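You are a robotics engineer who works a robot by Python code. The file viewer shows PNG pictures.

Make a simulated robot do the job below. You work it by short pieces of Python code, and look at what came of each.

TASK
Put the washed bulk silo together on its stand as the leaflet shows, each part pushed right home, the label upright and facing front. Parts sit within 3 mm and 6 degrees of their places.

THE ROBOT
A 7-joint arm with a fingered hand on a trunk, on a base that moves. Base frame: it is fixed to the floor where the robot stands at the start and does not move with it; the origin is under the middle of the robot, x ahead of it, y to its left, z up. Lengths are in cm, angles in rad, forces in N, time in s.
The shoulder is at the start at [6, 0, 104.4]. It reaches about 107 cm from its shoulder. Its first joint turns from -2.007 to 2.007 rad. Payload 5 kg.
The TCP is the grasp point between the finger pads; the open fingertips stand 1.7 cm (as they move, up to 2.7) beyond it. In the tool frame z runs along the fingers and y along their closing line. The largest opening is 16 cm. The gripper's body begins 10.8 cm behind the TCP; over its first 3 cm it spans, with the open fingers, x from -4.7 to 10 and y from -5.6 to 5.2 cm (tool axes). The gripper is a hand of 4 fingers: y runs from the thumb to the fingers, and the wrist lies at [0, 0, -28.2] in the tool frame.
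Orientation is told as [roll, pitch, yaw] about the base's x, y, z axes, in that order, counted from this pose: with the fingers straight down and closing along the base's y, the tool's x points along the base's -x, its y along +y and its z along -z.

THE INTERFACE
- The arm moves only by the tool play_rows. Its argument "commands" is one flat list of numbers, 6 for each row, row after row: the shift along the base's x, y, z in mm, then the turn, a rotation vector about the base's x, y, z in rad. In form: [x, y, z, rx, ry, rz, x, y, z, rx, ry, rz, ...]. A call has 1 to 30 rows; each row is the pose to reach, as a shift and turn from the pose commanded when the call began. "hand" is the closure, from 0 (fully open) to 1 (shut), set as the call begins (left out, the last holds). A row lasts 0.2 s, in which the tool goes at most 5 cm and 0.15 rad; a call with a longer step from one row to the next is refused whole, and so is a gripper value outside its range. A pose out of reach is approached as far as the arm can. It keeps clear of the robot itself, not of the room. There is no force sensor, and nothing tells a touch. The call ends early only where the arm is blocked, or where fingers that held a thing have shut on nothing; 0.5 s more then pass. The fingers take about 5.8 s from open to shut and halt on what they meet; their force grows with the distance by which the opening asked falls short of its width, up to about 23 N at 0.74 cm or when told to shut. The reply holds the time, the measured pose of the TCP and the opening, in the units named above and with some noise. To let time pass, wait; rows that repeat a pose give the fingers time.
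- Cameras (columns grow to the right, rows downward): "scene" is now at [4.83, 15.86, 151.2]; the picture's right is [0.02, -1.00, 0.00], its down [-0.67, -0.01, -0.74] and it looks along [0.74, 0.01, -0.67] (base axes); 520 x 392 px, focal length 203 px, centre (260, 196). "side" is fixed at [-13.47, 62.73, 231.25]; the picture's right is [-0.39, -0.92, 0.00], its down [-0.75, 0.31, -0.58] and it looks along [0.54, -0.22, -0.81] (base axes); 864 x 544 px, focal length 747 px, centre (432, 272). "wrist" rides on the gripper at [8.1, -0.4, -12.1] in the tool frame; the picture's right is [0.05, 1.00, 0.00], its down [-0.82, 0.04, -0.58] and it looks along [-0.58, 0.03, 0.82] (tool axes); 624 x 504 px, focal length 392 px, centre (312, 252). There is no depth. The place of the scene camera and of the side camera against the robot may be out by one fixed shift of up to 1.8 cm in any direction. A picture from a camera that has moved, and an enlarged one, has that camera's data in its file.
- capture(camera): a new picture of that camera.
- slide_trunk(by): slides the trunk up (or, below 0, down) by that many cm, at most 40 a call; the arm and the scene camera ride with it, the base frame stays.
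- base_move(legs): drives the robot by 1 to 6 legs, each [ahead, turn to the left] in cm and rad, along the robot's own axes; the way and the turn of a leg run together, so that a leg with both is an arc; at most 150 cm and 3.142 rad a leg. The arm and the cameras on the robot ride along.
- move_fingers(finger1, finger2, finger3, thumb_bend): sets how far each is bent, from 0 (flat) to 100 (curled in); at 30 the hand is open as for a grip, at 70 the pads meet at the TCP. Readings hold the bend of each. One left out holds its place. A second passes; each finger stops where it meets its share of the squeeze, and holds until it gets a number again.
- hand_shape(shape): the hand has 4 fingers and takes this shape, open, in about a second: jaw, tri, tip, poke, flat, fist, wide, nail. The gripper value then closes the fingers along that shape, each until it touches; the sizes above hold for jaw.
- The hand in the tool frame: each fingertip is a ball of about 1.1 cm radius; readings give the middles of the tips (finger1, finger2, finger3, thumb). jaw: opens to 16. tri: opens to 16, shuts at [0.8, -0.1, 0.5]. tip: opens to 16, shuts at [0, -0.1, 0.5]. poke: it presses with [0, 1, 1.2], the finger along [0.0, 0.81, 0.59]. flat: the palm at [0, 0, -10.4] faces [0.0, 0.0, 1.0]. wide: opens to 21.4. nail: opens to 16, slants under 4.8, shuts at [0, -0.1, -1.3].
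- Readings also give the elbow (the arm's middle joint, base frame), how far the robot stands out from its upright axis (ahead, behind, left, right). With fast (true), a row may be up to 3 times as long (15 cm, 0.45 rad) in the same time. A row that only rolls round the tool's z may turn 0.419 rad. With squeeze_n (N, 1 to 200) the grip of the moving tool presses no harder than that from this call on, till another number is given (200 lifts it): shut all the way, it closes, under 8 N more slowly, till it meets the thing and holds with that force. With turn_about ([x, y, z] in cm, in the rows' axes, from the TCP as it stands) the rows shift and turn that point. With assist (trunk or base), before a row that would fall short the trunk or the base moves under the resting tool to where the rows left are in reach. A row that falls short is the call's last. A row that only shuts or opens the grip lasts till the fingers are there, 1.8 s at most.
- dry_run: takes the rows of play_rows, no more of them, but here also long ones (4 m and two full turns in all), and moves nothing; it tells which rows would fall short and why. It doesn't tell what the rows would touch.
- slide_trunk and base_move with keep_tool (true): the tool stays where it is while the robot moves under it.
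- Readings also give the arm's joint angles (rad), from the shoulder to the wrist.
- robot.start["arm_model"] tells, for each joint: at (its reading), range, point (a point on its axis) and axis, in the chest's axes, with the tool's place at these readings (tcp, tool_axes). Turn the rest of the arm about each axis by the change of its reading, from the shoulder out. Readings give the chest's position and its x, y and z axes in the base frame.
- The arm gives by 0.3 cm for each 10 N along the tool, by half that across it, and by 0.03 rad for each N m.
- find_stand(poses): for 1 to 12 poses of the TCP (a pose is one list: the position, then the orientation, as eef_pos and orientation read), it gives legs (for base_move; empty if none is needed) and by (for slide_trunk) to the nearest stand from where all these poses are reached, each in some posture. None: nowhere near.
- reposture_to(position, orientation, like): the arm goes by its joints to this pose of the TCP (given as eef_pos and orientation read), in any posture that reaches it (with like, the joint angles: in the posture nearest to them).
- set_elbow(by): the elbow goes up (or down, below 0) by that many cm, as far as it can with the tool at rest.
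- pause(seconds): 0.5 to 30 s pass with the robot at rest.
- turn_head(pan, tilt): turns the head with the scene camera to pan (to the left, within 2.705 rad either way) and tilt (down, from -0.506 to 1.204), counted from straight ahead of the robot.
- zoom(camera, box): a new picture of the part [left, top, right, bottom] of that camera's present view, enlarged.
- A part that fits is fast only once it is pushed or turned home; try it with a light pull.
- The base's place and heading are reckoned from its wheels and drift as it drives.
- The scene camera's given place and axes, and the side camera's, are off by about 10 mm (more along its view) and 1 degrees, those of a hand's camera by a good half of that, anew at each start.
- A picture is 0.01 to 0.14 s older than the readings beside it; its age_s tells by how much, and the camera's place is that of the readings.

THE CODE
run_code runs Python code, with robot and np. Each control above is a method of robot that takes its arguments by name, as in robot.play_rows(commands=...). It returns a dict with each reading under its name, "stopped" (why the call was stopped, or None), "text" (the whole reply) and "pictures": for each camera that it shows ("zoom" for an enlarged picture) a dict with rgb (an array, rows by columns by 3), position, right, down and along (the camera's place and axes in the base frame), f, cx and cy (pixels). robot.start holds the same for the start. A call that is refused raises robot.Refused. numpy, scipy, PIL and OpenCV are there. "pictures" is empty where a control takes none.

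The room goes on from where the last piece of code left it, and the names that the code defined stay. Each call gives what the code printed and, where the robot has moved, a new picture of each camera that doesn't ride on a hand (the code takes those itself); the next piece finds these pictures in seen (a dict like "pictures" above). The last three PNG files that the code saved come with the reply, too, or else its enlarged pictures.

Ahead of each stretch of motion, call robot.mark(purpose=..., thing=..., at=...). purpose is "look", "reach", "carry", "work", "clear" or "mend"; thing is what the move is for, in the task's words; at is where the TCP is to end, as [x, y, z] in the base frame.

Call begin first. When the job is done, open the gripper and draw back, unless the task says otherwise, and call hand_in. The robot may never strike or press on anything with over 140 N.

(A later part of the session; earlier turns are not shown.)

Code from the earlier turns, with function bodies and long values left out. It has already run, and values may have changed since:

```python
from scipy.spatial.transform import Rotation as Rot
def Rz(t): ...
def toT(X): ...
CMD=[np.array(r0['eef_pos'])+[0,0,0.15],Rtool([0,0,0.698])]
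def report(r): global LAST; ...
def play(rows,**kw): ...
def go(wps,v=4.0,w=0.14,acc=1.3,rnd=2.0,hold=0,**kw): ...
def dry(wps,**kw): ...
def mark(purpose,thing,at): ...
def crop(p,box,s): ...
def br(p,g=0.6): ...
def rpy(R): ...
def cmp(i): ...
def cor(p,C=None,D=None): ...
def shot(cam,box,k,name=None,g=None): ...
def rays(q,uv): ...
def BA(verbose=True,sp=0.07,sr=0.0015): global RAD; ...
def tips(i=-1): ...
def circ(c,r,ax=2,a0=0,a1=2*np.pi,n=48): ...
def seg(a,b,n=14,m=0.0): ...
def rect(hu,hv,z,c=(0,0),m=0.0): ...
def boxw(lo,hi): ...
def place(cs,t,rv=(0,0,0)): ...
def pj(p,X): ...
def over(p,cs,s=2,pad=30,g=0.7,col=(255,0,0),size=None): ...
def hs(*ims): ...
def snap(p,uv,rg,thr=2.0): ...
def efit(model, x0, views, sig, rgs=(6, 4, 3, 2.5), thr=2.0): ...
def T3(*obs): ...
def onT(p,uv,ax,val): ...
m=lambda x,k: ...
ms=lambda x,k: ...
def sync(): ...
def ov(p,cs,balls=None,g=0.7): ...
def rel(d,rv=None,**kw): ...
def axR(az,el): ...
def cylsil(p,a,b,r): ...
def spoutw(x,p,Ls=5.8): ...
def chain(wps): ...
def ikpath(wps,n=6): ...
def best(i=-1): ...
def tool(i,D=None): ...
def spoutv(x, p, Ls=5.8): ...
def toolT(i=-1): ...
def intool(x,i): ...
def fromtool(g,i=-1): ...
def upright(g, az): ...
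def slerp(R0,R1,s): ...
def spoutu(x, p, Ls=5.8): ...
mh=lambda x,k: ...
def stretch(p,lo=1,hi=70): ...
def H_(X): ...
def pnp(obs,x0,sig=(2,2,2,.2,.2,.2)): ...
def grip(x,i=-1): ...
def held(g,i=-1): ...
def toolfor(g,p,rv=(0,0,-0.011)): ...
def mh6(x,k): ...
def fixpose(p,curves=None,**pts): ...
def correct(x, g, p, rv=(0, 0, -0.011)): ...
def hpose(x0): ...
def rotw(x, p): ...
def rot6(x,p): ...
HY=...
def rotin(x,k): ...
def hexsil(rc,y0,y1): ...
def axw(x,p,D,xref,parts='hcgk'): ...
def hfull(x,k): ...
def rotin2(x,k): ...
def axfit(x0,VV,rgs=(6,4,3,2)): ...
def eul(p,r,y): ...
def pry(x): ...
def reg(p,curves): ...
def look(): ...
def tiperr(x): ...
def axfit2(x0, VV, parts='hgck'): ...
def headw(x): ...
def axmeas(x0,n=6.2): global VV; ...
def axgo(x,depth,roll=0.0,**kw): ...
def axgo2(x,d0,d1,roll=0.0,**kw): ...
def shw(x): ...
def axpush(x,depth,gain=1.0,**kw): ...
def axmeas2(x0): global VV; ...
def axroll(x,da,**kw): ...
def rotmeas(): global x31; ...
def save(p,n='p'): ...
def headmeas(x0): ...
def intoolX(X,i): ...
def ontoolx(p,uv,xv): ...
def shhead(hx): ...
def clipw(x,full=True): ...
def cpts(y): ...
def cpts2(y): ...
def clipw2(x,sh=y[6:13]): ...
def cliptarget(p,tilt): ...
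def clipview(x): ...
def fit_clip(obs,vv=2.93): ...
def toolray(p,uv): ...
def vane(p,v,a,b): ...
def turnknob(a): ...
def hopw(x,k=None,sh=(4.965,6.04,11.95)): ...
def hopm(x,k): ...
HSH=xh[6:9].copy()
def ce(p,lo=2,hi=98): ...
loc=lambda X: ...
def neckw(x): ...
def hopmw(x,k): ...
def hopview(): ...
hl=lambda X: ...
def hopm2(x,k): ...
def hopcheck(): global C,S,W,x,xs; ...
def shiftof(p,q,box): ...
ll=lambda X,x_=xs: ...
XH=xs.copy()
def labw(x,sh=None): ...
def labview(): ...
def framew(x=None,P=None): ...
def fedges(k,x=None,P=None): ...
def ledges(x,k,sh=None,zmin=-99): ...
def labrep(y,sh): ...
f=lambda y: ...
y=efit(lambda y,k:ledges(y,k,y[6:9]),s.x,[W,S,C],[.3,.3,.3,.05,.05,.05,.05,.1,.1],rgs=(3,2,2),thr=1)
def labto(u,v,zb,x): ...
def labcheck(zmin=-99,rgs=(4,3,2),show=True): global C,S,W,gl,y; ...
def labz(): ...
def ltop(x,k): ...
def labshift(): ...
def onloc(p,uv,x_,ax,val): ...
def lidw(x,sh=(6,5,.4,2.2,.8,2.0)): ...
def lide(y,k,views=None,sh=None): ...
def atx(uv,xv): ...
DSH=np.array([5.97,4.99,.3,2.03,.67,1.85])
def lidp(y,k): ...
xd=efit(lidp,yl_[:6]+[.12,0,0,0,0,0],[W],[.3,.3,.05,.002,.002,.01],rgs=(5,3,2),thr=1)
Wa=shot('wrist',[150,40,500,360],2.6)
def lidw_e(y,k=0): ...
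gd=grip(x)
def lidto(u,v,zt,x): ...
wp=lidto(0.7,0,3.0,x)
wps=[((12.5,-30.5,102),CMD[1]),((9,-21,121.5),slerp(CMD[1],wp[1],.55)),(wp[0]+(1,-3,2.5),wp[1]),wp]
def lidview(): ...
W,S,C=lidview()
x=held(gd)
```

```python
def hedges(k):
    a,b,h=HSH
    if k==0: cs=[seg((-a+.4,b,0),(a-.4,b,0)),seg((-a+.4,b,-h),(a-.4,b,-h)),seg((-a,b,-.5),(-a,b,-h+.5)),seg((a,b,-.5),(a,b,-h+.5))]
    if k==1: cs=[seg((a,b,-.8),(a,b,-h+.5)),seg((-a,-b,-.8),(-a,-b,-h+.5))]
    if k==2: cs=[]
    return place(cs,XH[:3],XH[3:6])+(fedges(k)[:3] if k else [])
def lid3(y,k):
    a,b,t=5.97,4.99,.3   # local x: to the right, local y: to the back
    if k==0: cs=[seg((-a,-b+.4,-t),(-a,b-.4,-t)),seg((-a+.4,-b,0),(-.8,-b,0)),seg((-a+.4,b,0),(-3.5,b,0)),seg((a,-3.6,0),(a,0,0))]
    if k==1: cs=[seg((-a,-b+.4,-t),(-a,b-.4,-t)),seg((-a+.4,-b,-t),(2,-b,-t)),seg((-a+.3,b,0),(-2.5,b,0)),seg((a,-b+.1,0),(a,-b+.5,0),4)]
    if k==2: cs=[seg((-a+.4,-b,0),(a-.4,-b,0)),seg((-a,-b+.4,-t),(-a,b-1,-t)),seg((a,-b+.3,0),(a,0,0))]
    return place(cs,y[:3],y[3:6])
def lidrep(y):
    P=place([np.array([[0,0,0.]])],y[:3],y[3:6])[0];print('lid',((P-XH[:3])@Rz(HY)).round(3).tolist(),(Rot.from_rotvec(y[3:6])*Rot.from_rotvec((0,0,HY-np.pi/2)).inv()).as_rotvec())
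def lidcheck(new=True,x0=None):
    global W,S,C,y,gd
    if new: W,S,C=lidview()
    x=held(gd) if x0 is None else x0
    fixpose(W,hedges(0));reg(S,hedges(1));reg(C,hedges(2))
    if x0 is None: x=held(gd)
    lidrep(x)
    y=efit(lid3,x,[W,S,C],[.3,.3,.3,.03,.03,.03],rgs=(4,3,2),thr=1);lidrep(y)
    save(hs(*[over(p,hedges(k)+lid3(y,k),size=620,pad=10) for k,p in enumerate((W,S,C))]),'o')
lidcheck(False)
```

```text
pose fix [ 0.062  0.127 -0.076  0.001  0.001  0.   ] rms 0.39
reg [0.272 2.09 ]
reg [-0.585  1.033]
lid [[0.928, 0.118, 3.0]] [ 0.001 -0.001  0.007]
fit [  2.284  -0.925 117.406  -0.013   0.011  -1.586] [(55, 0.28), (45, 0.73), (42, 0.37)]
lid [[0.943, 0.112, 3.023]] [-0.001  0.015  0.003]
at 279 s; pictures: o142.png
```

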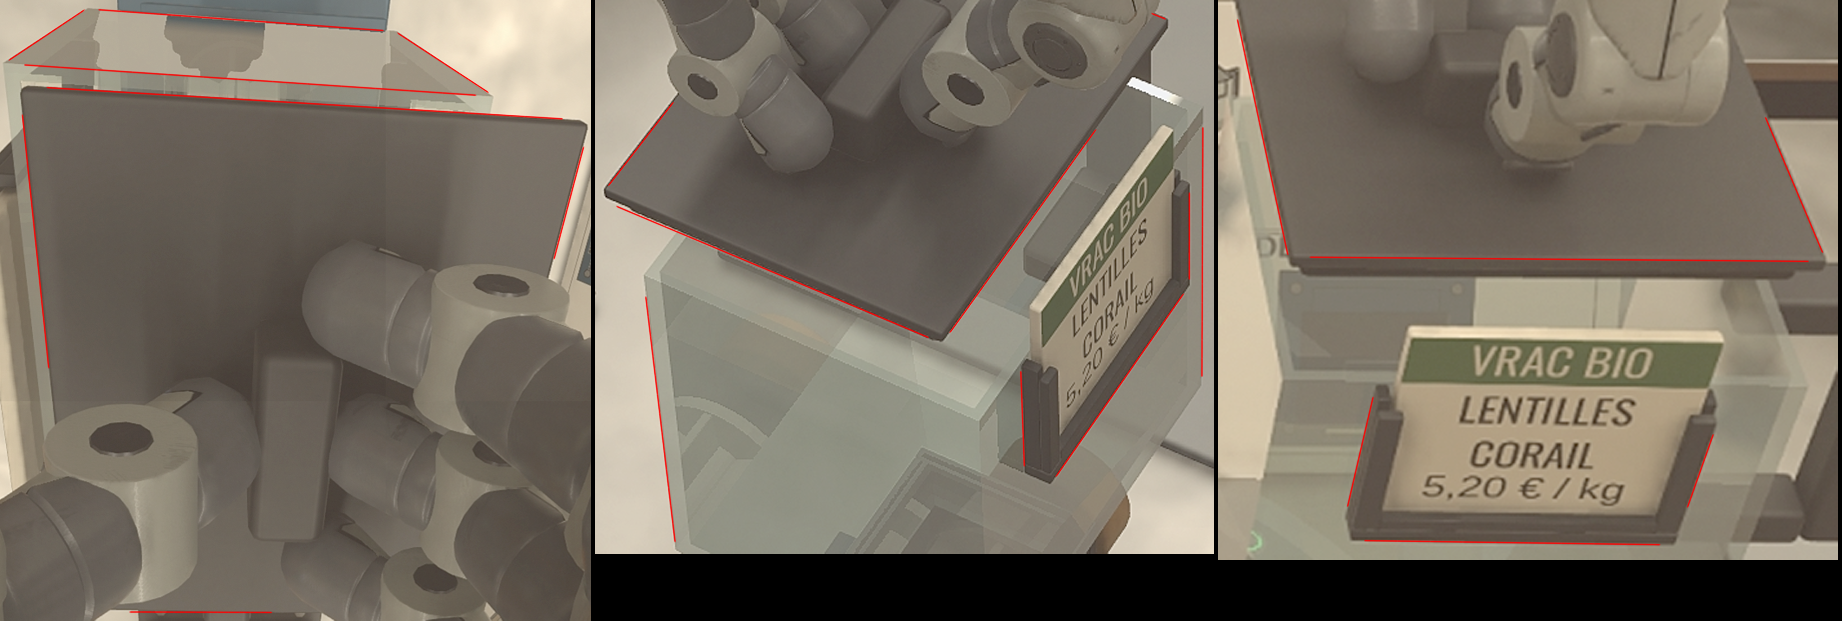

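```python
x=held(gd);yy=np.r_[y[:3],(y[3:6]+x[3:6])/2];gd=grip(yy)
w1=lidto(0.3,0,2.1,yy);w2=lidto(0.05,0,1.5,yy)
go([w1,w2],v=0.5,acc=0.3,rnd=0.15)
lidcheck()
Wz=shot('wrist',[140,40,240,170],6);Wy=shot('wrist',[410,40,490,120],6);save(hs(br(Wz,.6),br(Wy,.6)),'z')
```

```text
stop None | T [  1.17   -1.052 117.86 ] cmd [  1.181  -1.075 118.008] rot err [0.001 0.006 0.004] open 0.78 clock 280.9
  tips [[2.94, 1.2, 0.57], [0.06, 1.86, 0.56], [-3.03, 1.2, 0.63], [0.03, -1.56, 0.44]] bend [69.0, 66.0, 69.0, 68.0] q [0.85, 0.257, 0.902, 1.695, -0.639, 1.464, -0.307] chest z 116.41
pose fix [ 0.041  0.15  -0.032  0.     0.001  0.   ] rms 0.35
reg [0.285 2.078]
reg [-0.365  1.136]
lid [[0.067, -0.029, 1.499]] [-0.001  0.007 -0.003]
fit [  1.42   -1.061 115.838  -0.011   0.003  -1.593] [(56, 0.56), (33, 1.13), (41, 0.7)]
lid [[0.083, -0.04, 1.454]] [-0.005  0.009 -0.004]
at 281 s; pictures: scene, side, o143.png, z144.png
```

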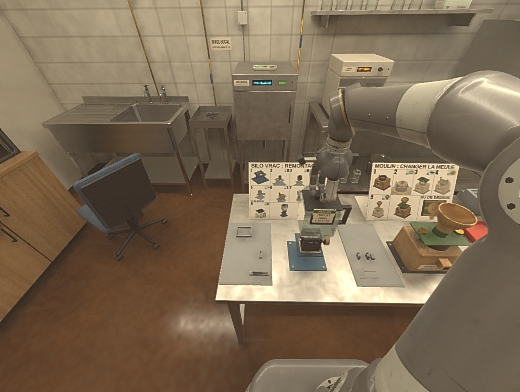

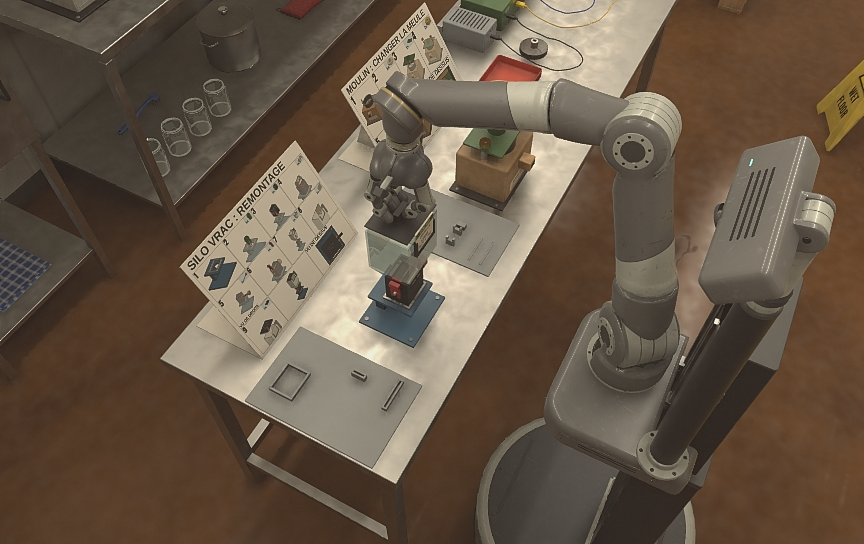

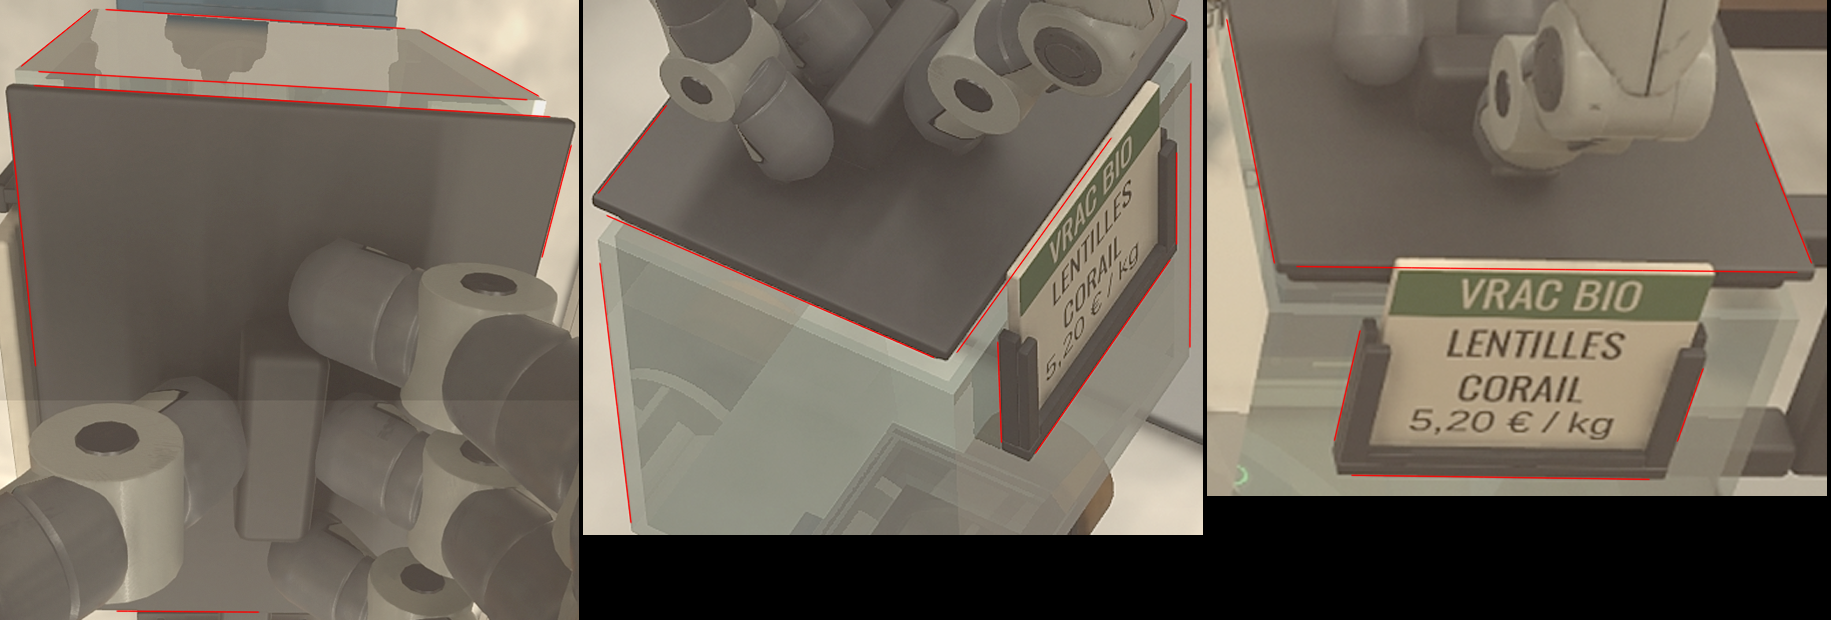

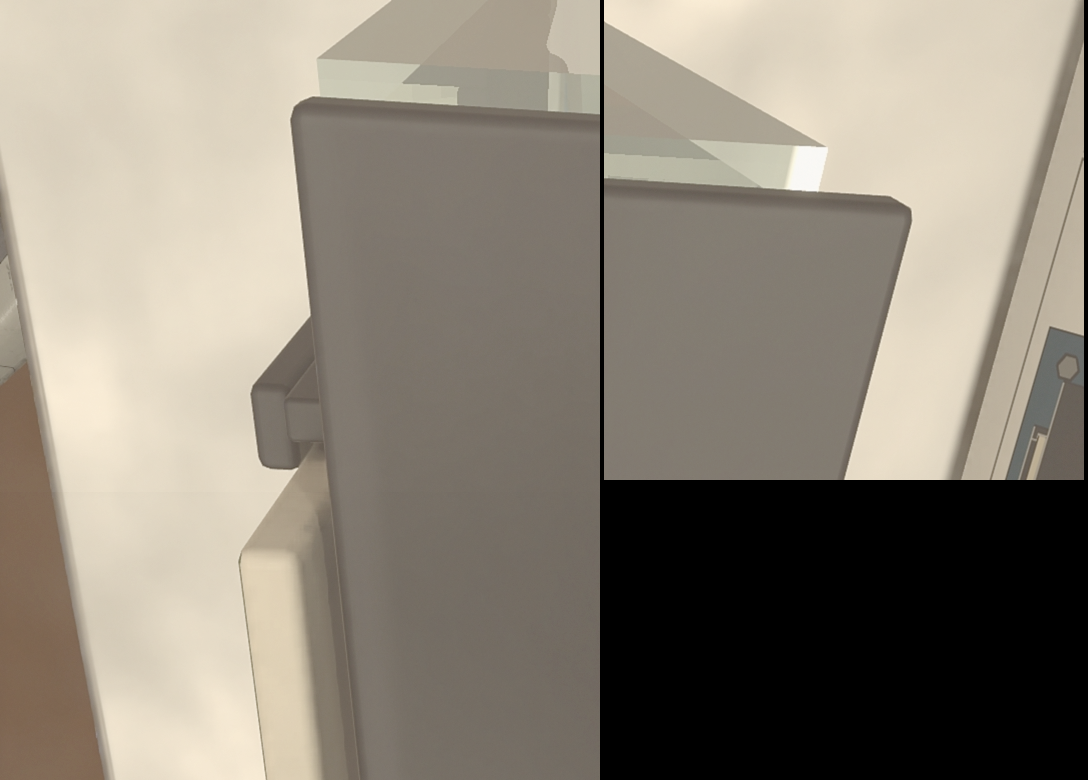

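```python
import inspect
print(CMD)
lidcheck()
```

```text
[array([ 79.504,  31.129, 118.008]), array([[-0.625,  0.779,  0.047],
       [ 0.781,  0.624,  0.039],
       [ 0.001,  0.061, -0.998]])]
pose fix [ 0.041  0.15  -0.031  0.     0.001  0.   ] rms 0.35
reg [0.278 2.087]
reg [-0.353  1.135]
lid [[0.067, -0.029, 1.499]] [-0.001  0.007 -0.003]
fit [  1.424  -1.062 115.835  -0.012   0.004  -1.594] [(55, 0.56), (33, 1.21), (40, 0.69)]
lid [[0.086, -0.04, 1.451]] [-0.005  0.01  -0.005]
at 281 s; pictures: o145.png
```

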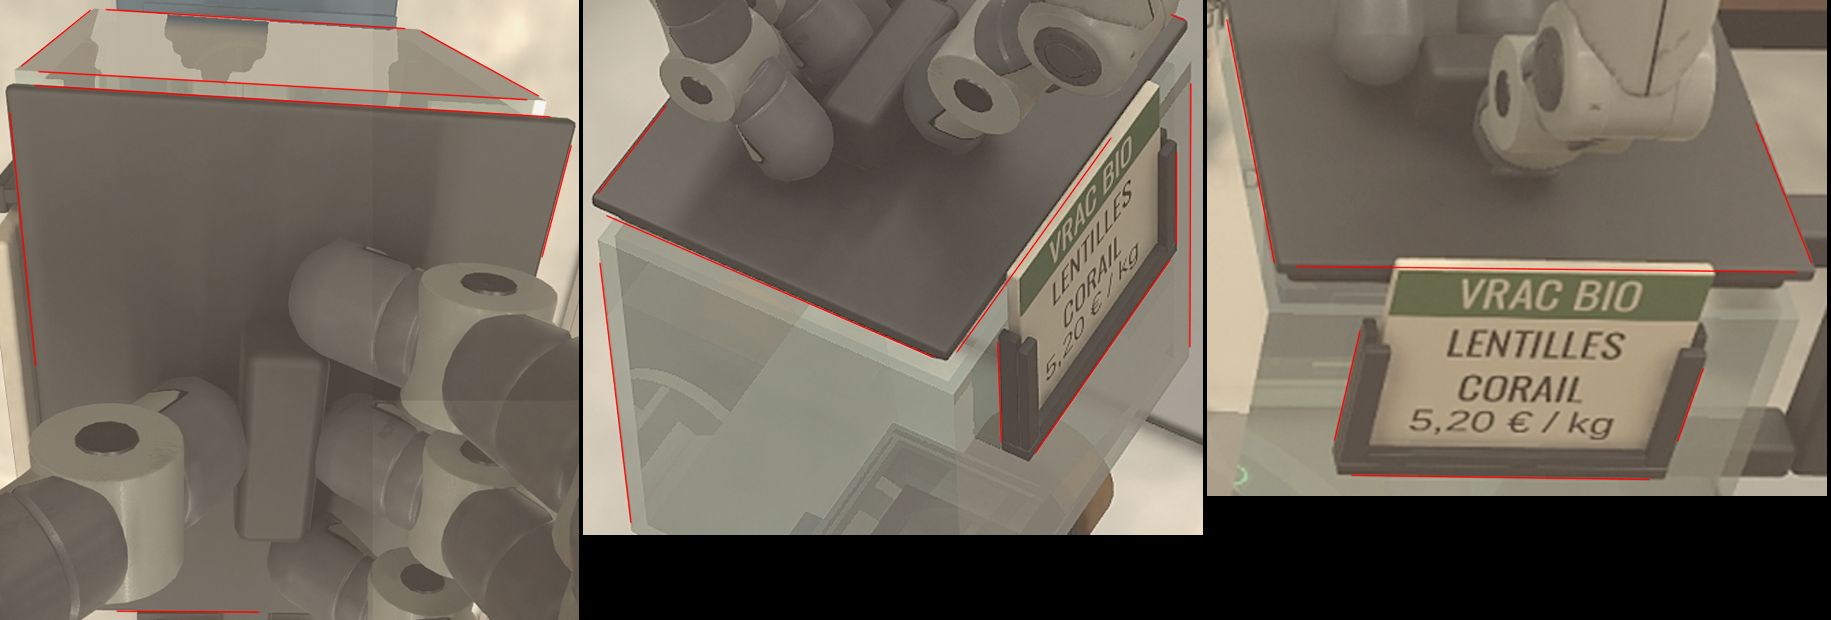

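```python
mark('work','lid',(1.12,-1.045,116.83))
rel((-0.06,0.03,-0.8),v=1.5)
print(toT(CMD[0]),toolT()[0],LAST['chest axes'][0][2])
lidcheck()
```

```text
stop None | T [  1.052  -1.084 117.17 ] cmd [  1.121  -1.045 117.208] rot err [-0.001  0.004  0.007] open 0.78 clock 281.5
  tips [[2.94, 1.2, 0.57], [0.06, 1.86, 0.56], [-3.03, 1.2, 0.63], [0.03, -1.56, 0.44]] bend [69.0, 66.0, 69.0, 68.0] q [0.846, 0.262, 0.899, 1.71, -0.634, 1.442, -0.295] chest z 116.41
[  1.121  -1.045 117.208] [  1.007  -1.118 117.209] 0.0002
pose fix [ 0.072  0.165 -0.091  0.     0.001  0.   ] rms 0.4
reg [0.096 1.84 ]
reg [-0.266  0.838]
lid [[0.029, -0.042, 0.74]] [-0.     0.006 -0.002]
fit [  1.426  -1.045 115.239   0.002  -0.012  -1.594] [(41, 0.48), (45, 0.26), (33, 0.34)]
lid [[0.088, -0.023, 0.855]] [-0.006 -0.009 -0.005]
at 282 s; pictures: scene, side, o146.png
```

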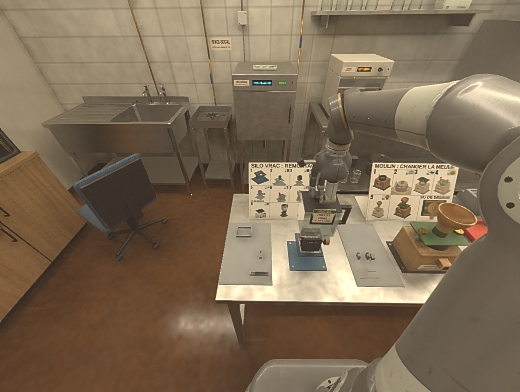

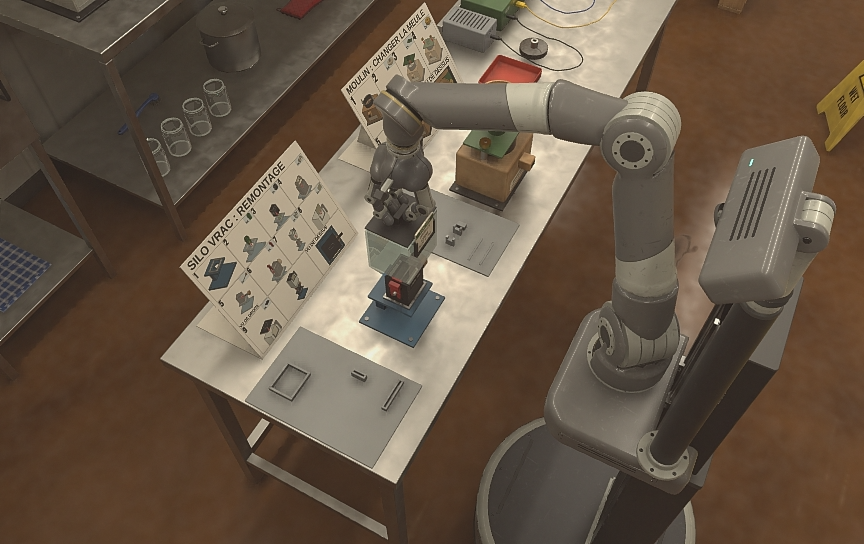

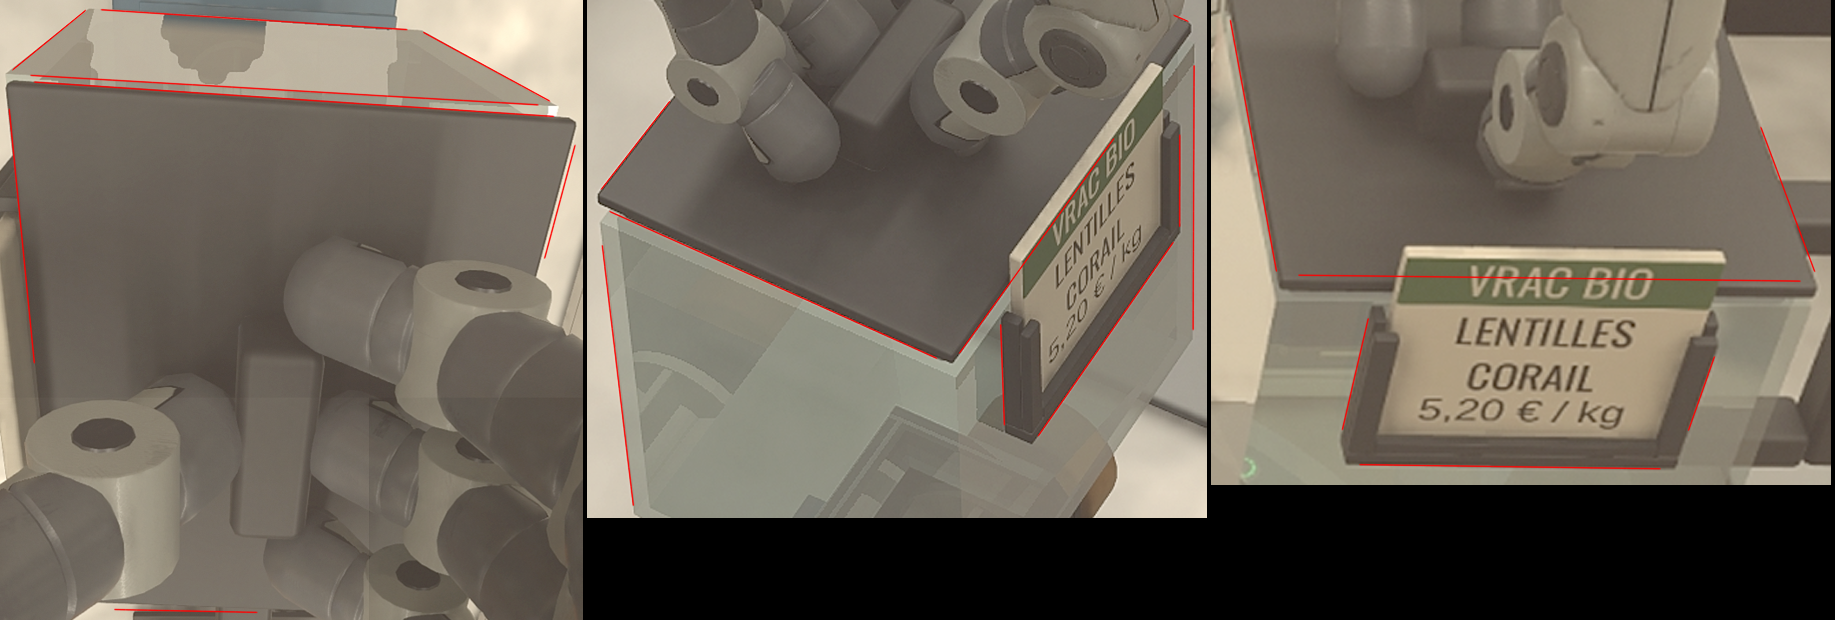

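```python
W1,S1,C1=W,S,C
rel((0.0,0.0,-0.9),v=1.2,squeeze_n=18,hand=1.0)
print(toT(CMD[0]),toolT()[0],LAST['chest axes'][0][2])
lidcheck()
```

```text
stop None | T [  1.03   -0.922 116.92 ] cmd [  1.121  -1.045 116.308] rot err [-0.     0.003  0.005] open 0.92 clock 282.2
  tips [[3.0, 0.98, 0.52], [0.0, 1.91, 0.55], [-3.04, 1.08, 0.61], [-0.01, -1.46, 0.28]] bend [70.0, 66.0, 70.0, 68.0] q [0.845, 0.264, 0.897, 1.719, -0.632, 1.428, -0.284] chest z 116.49
[  1.121  -1.045 116.308] [  0.945  -0.968 116.855] 0.0007
pose fix [ 0.06   0.051 -0.213 -0.003 -0.002  0.001] rms 0.59
reg [0.158 2.05 ]
reg [-0.582  1.074]
lid [[-0.115, 0.017, 0.264]] [-0.005  0.005 -0.003]
fit [  1.259  -1.016 114.707   0.008  -0.028  -1.591] [(38, 0.39), (17, 1.25), (26, 1.07)]
lid [[-0.08, 0.002, 0.323]] [-0.013 -0.023 -0.002]
at 282 s; pictures: scene, side, o147.png
```

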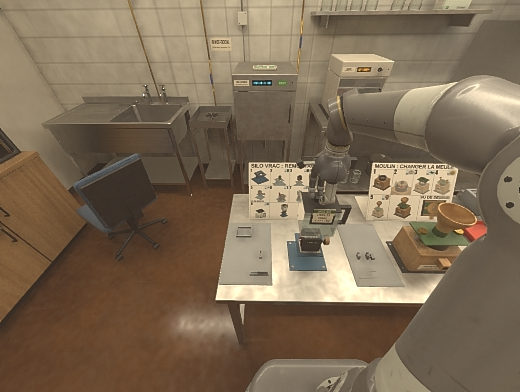

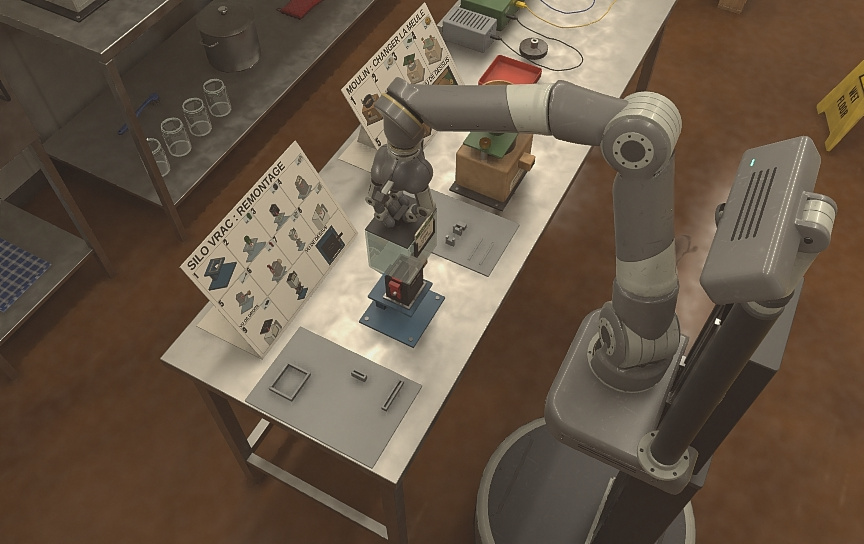

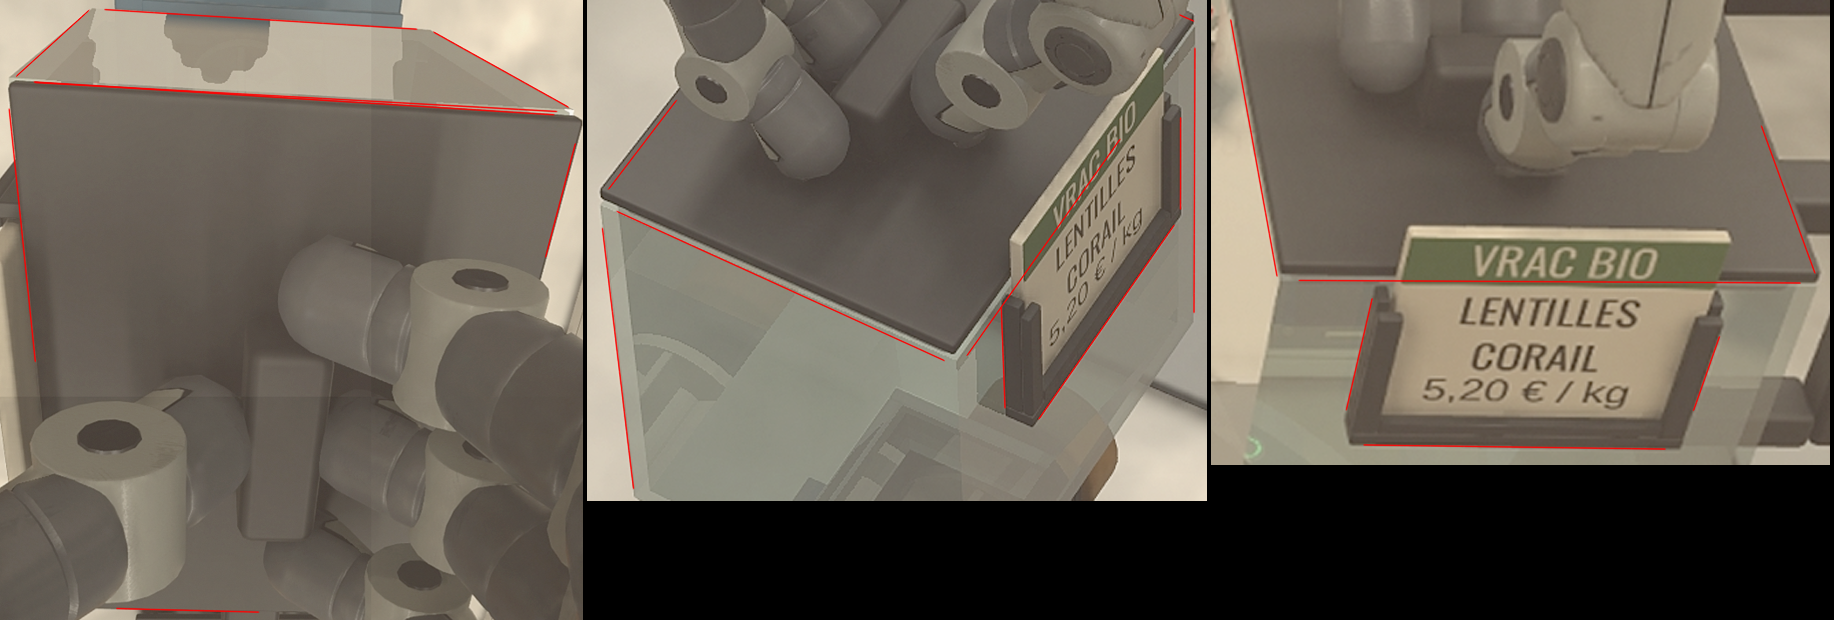

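```python
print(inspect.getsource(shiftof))
Sp=shot('side',[358,205,440,275],6);Cp=shot('scene',[298,190,348,232],8);Wp=shot('wrist')
save(hs(crop(Sp,(0,0,Sp['rgb'].shape[1],Sp['rgb'].shape[0]),2),crop(Cp,(0,0,Cp['rgb'].shape[1],Cp['rgb'].shape[0]),2)),'o')
labshift();
```

```text
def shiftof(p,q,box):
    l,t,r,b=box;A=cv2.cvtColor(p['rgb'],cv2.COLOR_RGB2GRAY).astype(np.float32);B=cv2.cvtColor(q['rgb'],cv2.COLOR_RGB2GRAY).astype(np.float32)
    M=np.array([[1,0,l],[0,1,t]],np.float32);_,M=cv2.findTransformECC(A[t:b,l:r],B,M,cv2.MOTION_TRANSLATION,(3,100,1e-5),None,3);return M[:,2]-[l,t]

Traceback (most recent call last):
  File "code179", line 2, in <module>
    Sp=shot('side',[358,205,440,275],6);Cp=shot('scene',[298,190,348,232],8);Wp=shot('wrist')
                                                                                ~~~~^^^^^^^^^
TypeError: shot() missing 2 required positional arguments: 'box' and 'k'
at 282 s; pictures: 2025_zoom.png, 2027_zoom.png
```

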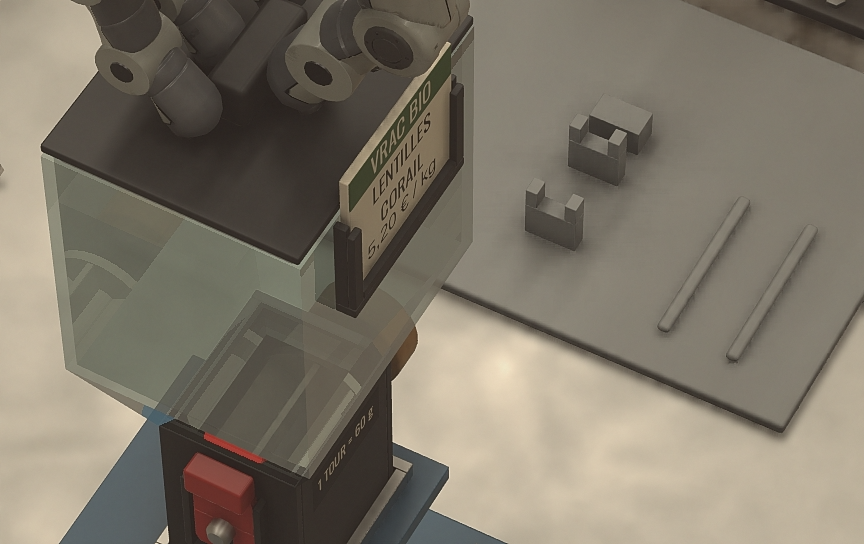

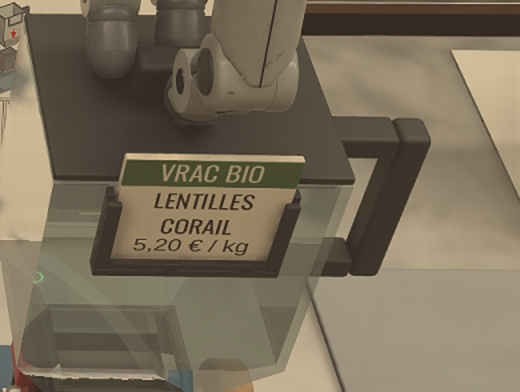

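```python
from PIL import Image
def cut(p,b,k): 
    l,t,r,bb=b; return np.array(Image.fromarray(p['rgb'][t:bb,l:r]).resize((int((r-l)*k),int((bb-t)*k)),Image.BICUBIC))
print(Sp['rgb'].shape,Cp['rgb'].shape)
save(hs(cut(Sp,(20,90,380,330),3),cut(Cp,(20,130,400,300),2.5)),'o')
```

```text
(420, 492, 3) (336, 400, 3)
at 282 s; pictures: none, as the robot has not moved
```

```python
save(hs(br(cut(Sp,(20,60,420,330),3)),br(cut(Cp,(20,100,380,260),2.2))),'gap')
```

```text
at 282 s; pictures: gap149.png
```

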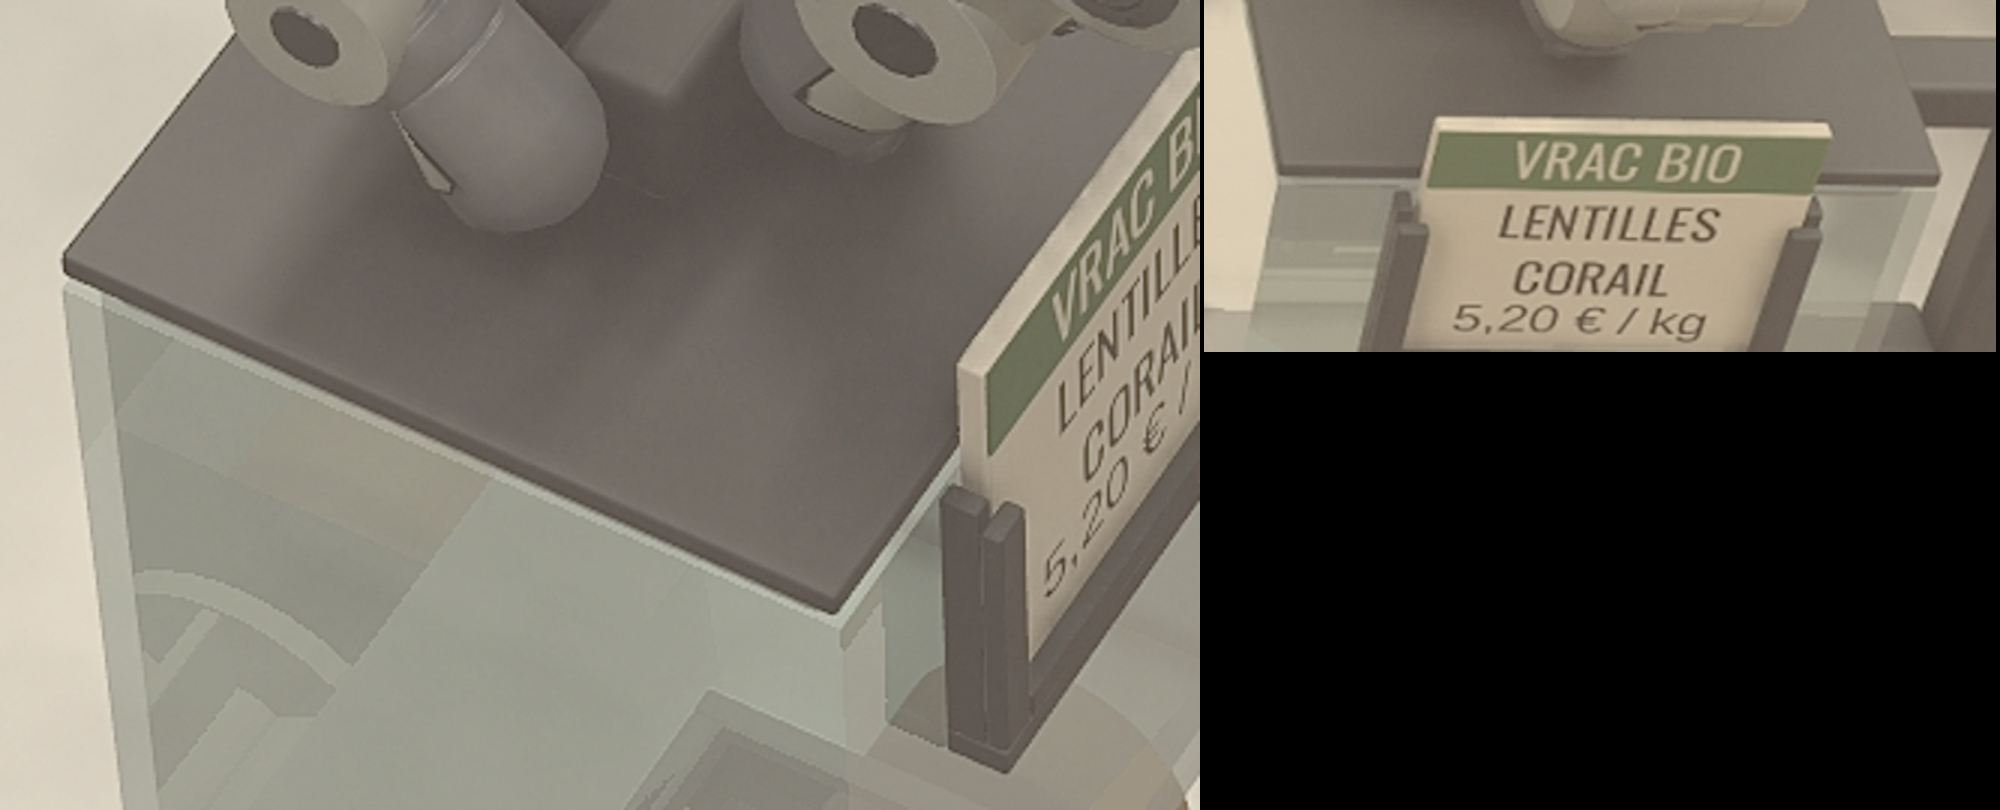

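```python
rel((0.03,0.0,-0.35),v=1.0)
print(toT(CMD[0]),toolT()[0],LAST['chest axes'][0][2])
def gapview():
    global Sq,Cq
    Sq=shot('side',[358,205,440,275],6);Cq=shot('scene',[298,190,348,232],8)
    print('lid corner FL',shiftof(Sp,Sq,(275,235,320,268)),'BL',shiftof(Sp,Sq,(30,125,70,156)),'frame',shiftof(Sp,Sq,(330,280,385,325)))
    save(hs(br(cut(Sq,(20,60,420,330),3)),br(cut(Cq,(20,100,380,260),2.2))),'gap')
gapview()
```

```text
stop None | T [  1.052  -1.006 116.67 ] cmd [  1.151  -1.045 115.958] rot err [-0.     0.005  0.005] open 0.93 clock 282.7
  tips [[3.0, 0.98, 0.52], [0.0, 1.91, 0.55], [-2.99, 1.0, 0.62], [-0.01, -1.46, 0.28]] bend [70.0, 66.0, 70.0, 68.0] q [0.843, 0.265, 0.895, 1.721, -0.632, 1.426, -0.284] chest z 116.49
[  1.151  -1.045 115.958] [  0.88   -0.991 116.746] 0.0012
lid corner FL [-0.266  2.312] BL [0.245 2.612] frame [-0.076 -0.2  ]
at 283 s; pictures: scene, side, gap150.png
```

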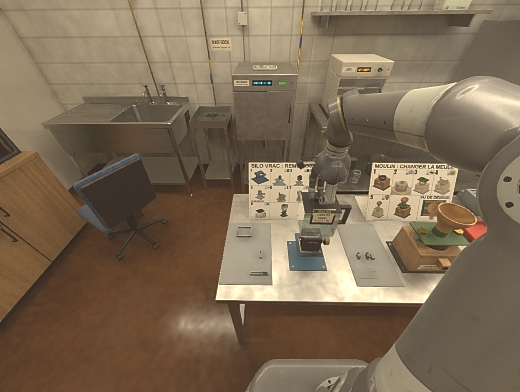

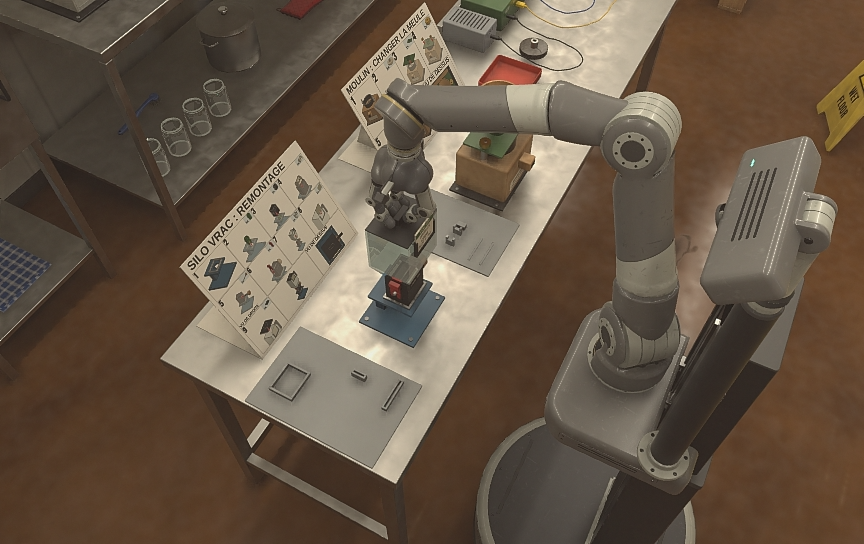

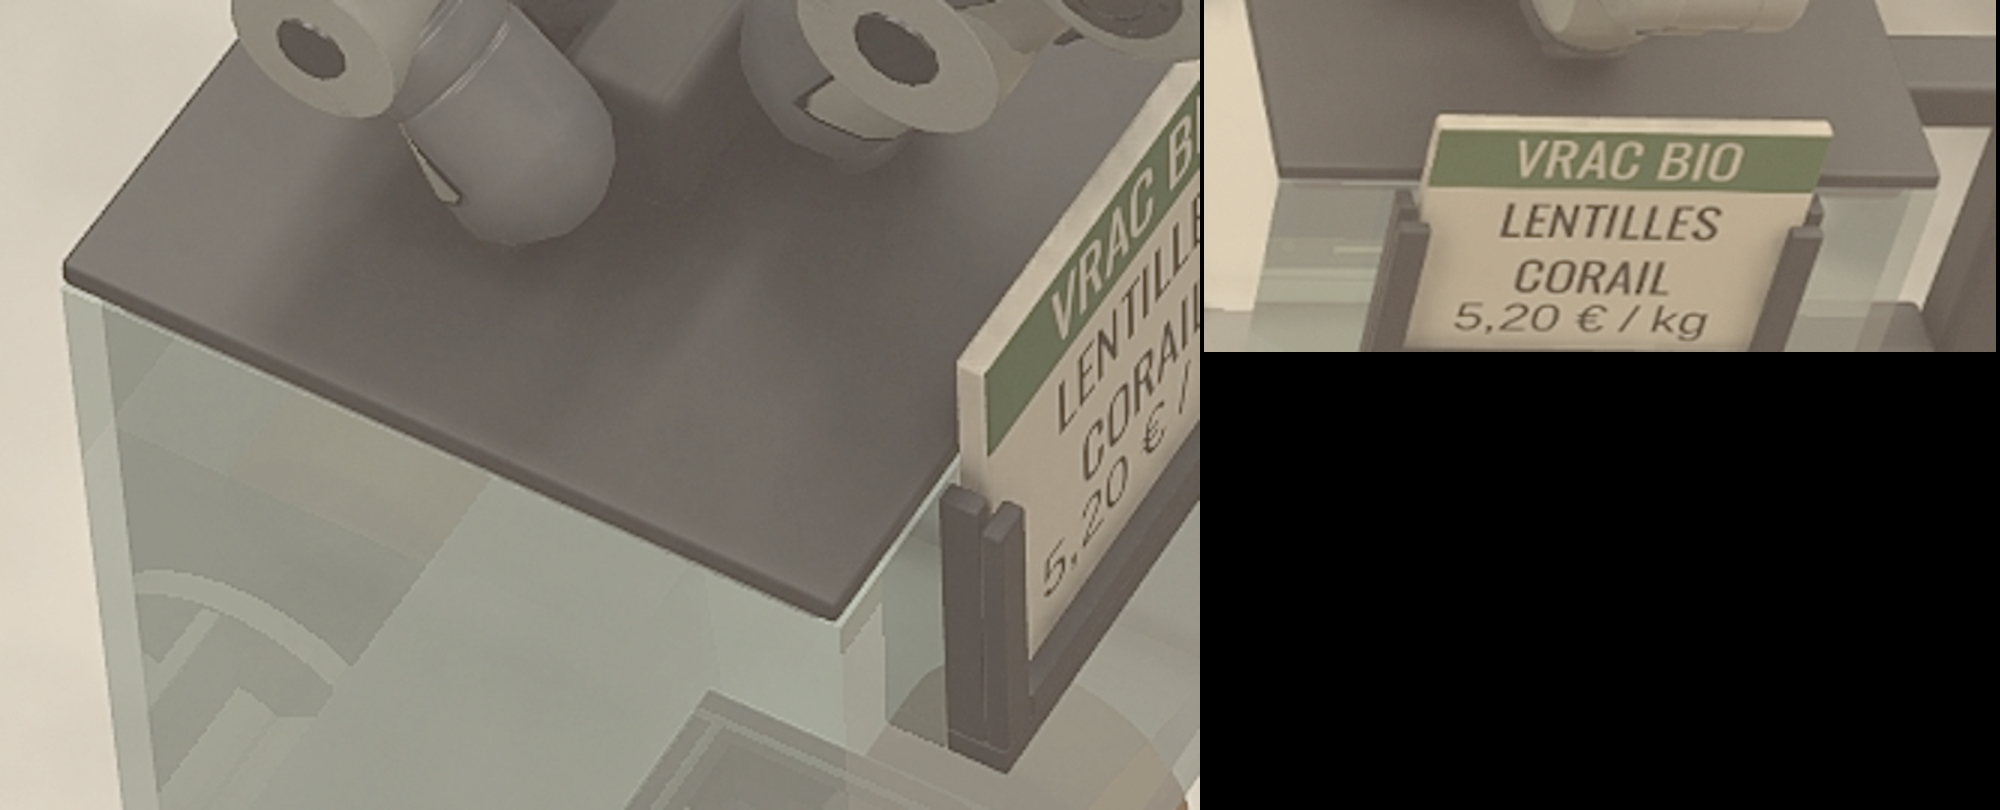

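```python
Sq1=Sq
rel((0.0,0.0,-0.3),v=1.0)
print(toT(CMD[0]),toolT()[0],LAST['chest axes'][0][2])
gapview()
```

```text
stop None | T [  1.058  -0.998 116.65 ] cmd [  1.151  -1.045 115.658] rot err [-0.001  0.007  0.004] open 0.92 clock 283.2
  tips [[3.04, 0.9, 0.66], [0.0, 1.91, 0.55], [-2.99, 1.0, 0.62], [0.01, -1.41, 0.37]] bend [71.0, 66.0, 70.0, 68.0] q [0.84, 0.269, 0.894, 1.717, -0.635, 1.429, -0.283] chest z 116.37
[  1.151  -1.045 115.658] [  0.928  -1.015 116.698] 0.0018
lid corner FL [-0.352  1.967] BL [0.173 2.331] frame [-0.172 -0.459]
at 283 s; pictures: scene, side, gap151.png
```

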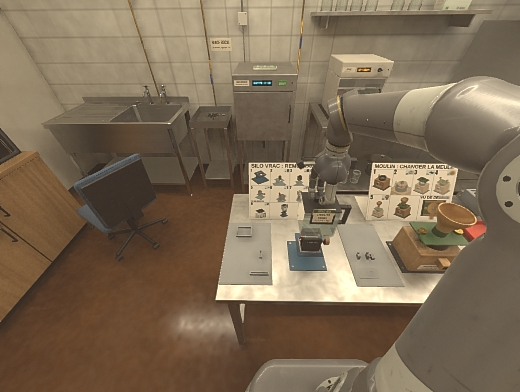

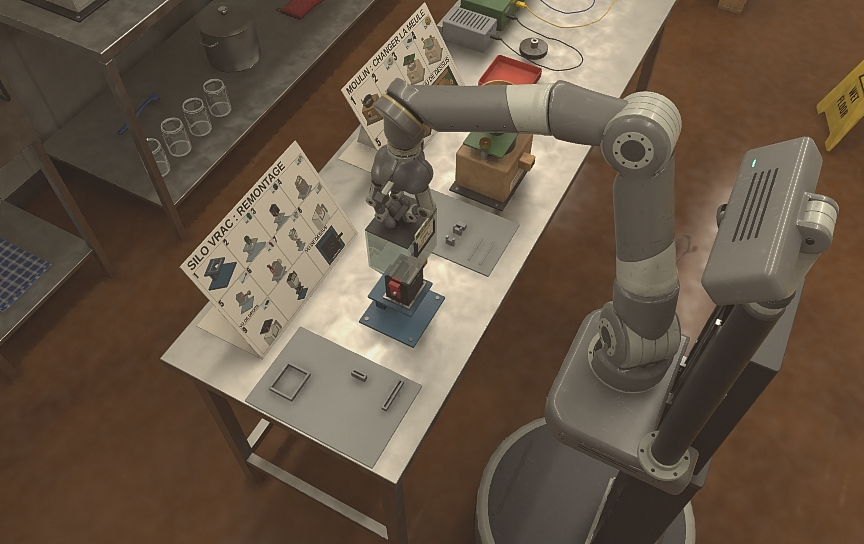

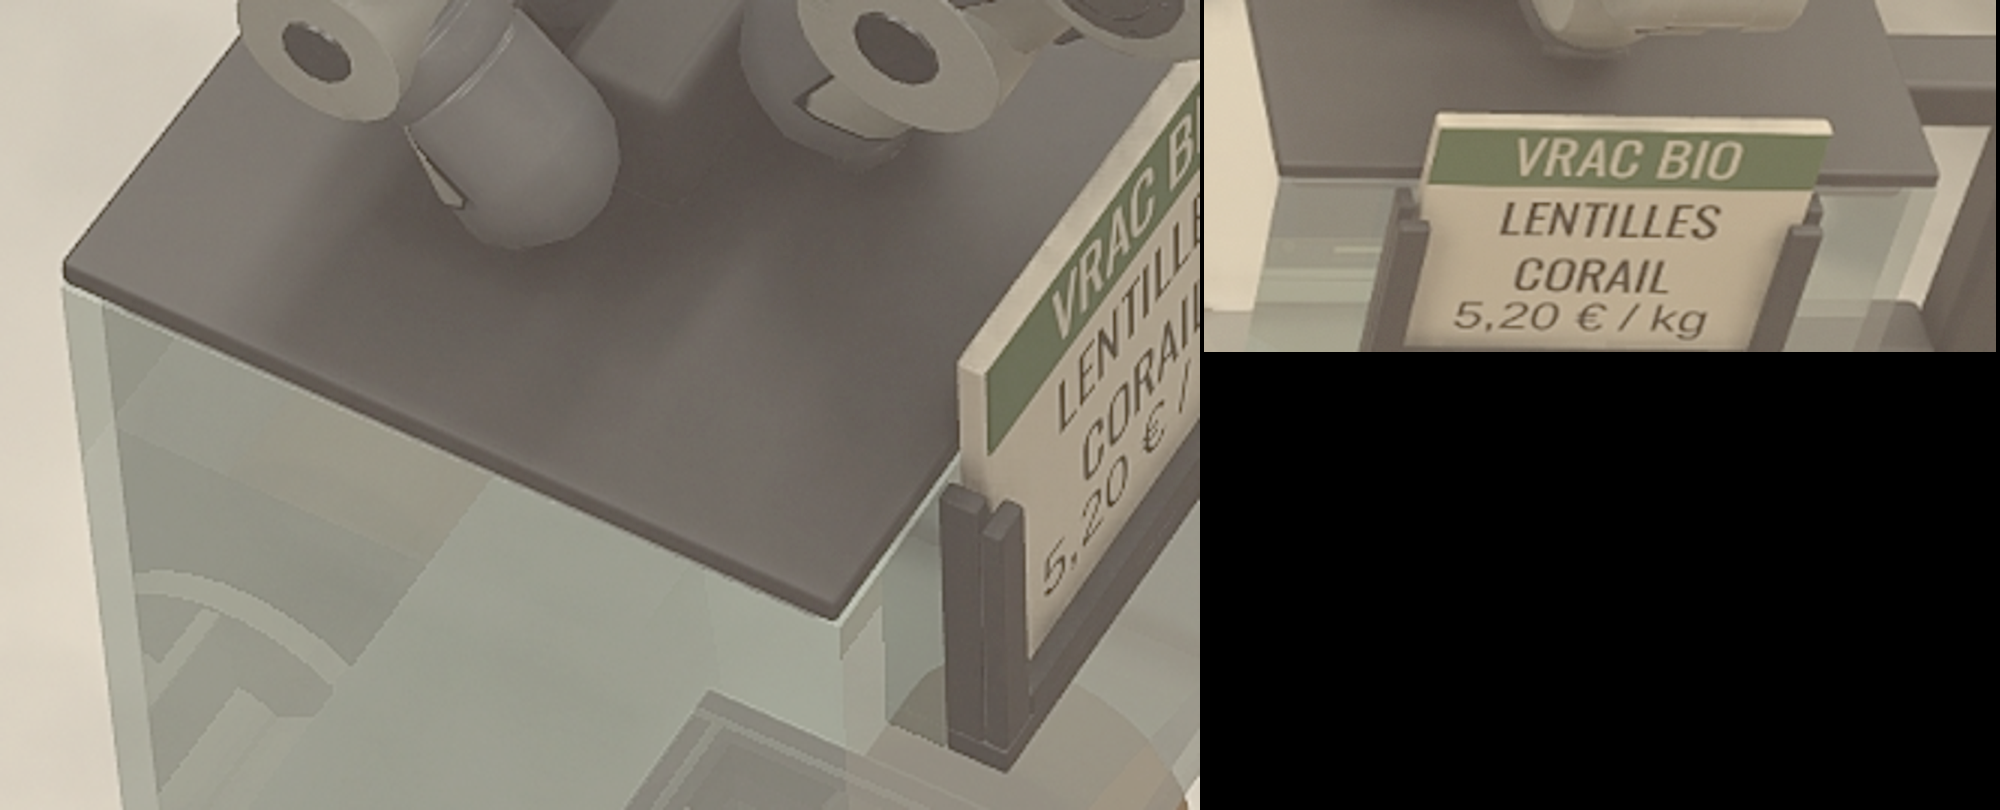

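```python
Sq2=Sq
mark('work','lid',(1.05,-1.045,116.9))
rel((-0.08,0.0,1.24),v=1.5)
print(toT(CMD[0]),toolT()[0],LAST['chest axes'][0][2])
gapview()
```

```text
stop None | T [  1.039  -1.021 116.71 ] cmd [  1.071  -1.045 116.898] rot err [0.001 0.003 0.005] open 0.82 clock 283.9
  tips [[3.04, 0.85, 0.44], [0.0, 1.91, 0.55], [-3.05, 1.04, 0.5], [0.01, -1.41, 0.37]] bend [71.0, 66.0, 71.0, 68.0] q [0.845, 0.258, 0.894, 1.723, -0.625, 1.428, -0.291] chest z 116.32
[  1.071  -1.045 116.898] [  0.91   -0.982 116.747] -0.0001
lid corner FL [0.233 1.844] BL [0.672 2.193] frame [ 0.306 -0.483]
at 284 s; pictures: scene, side, gap152.png
```

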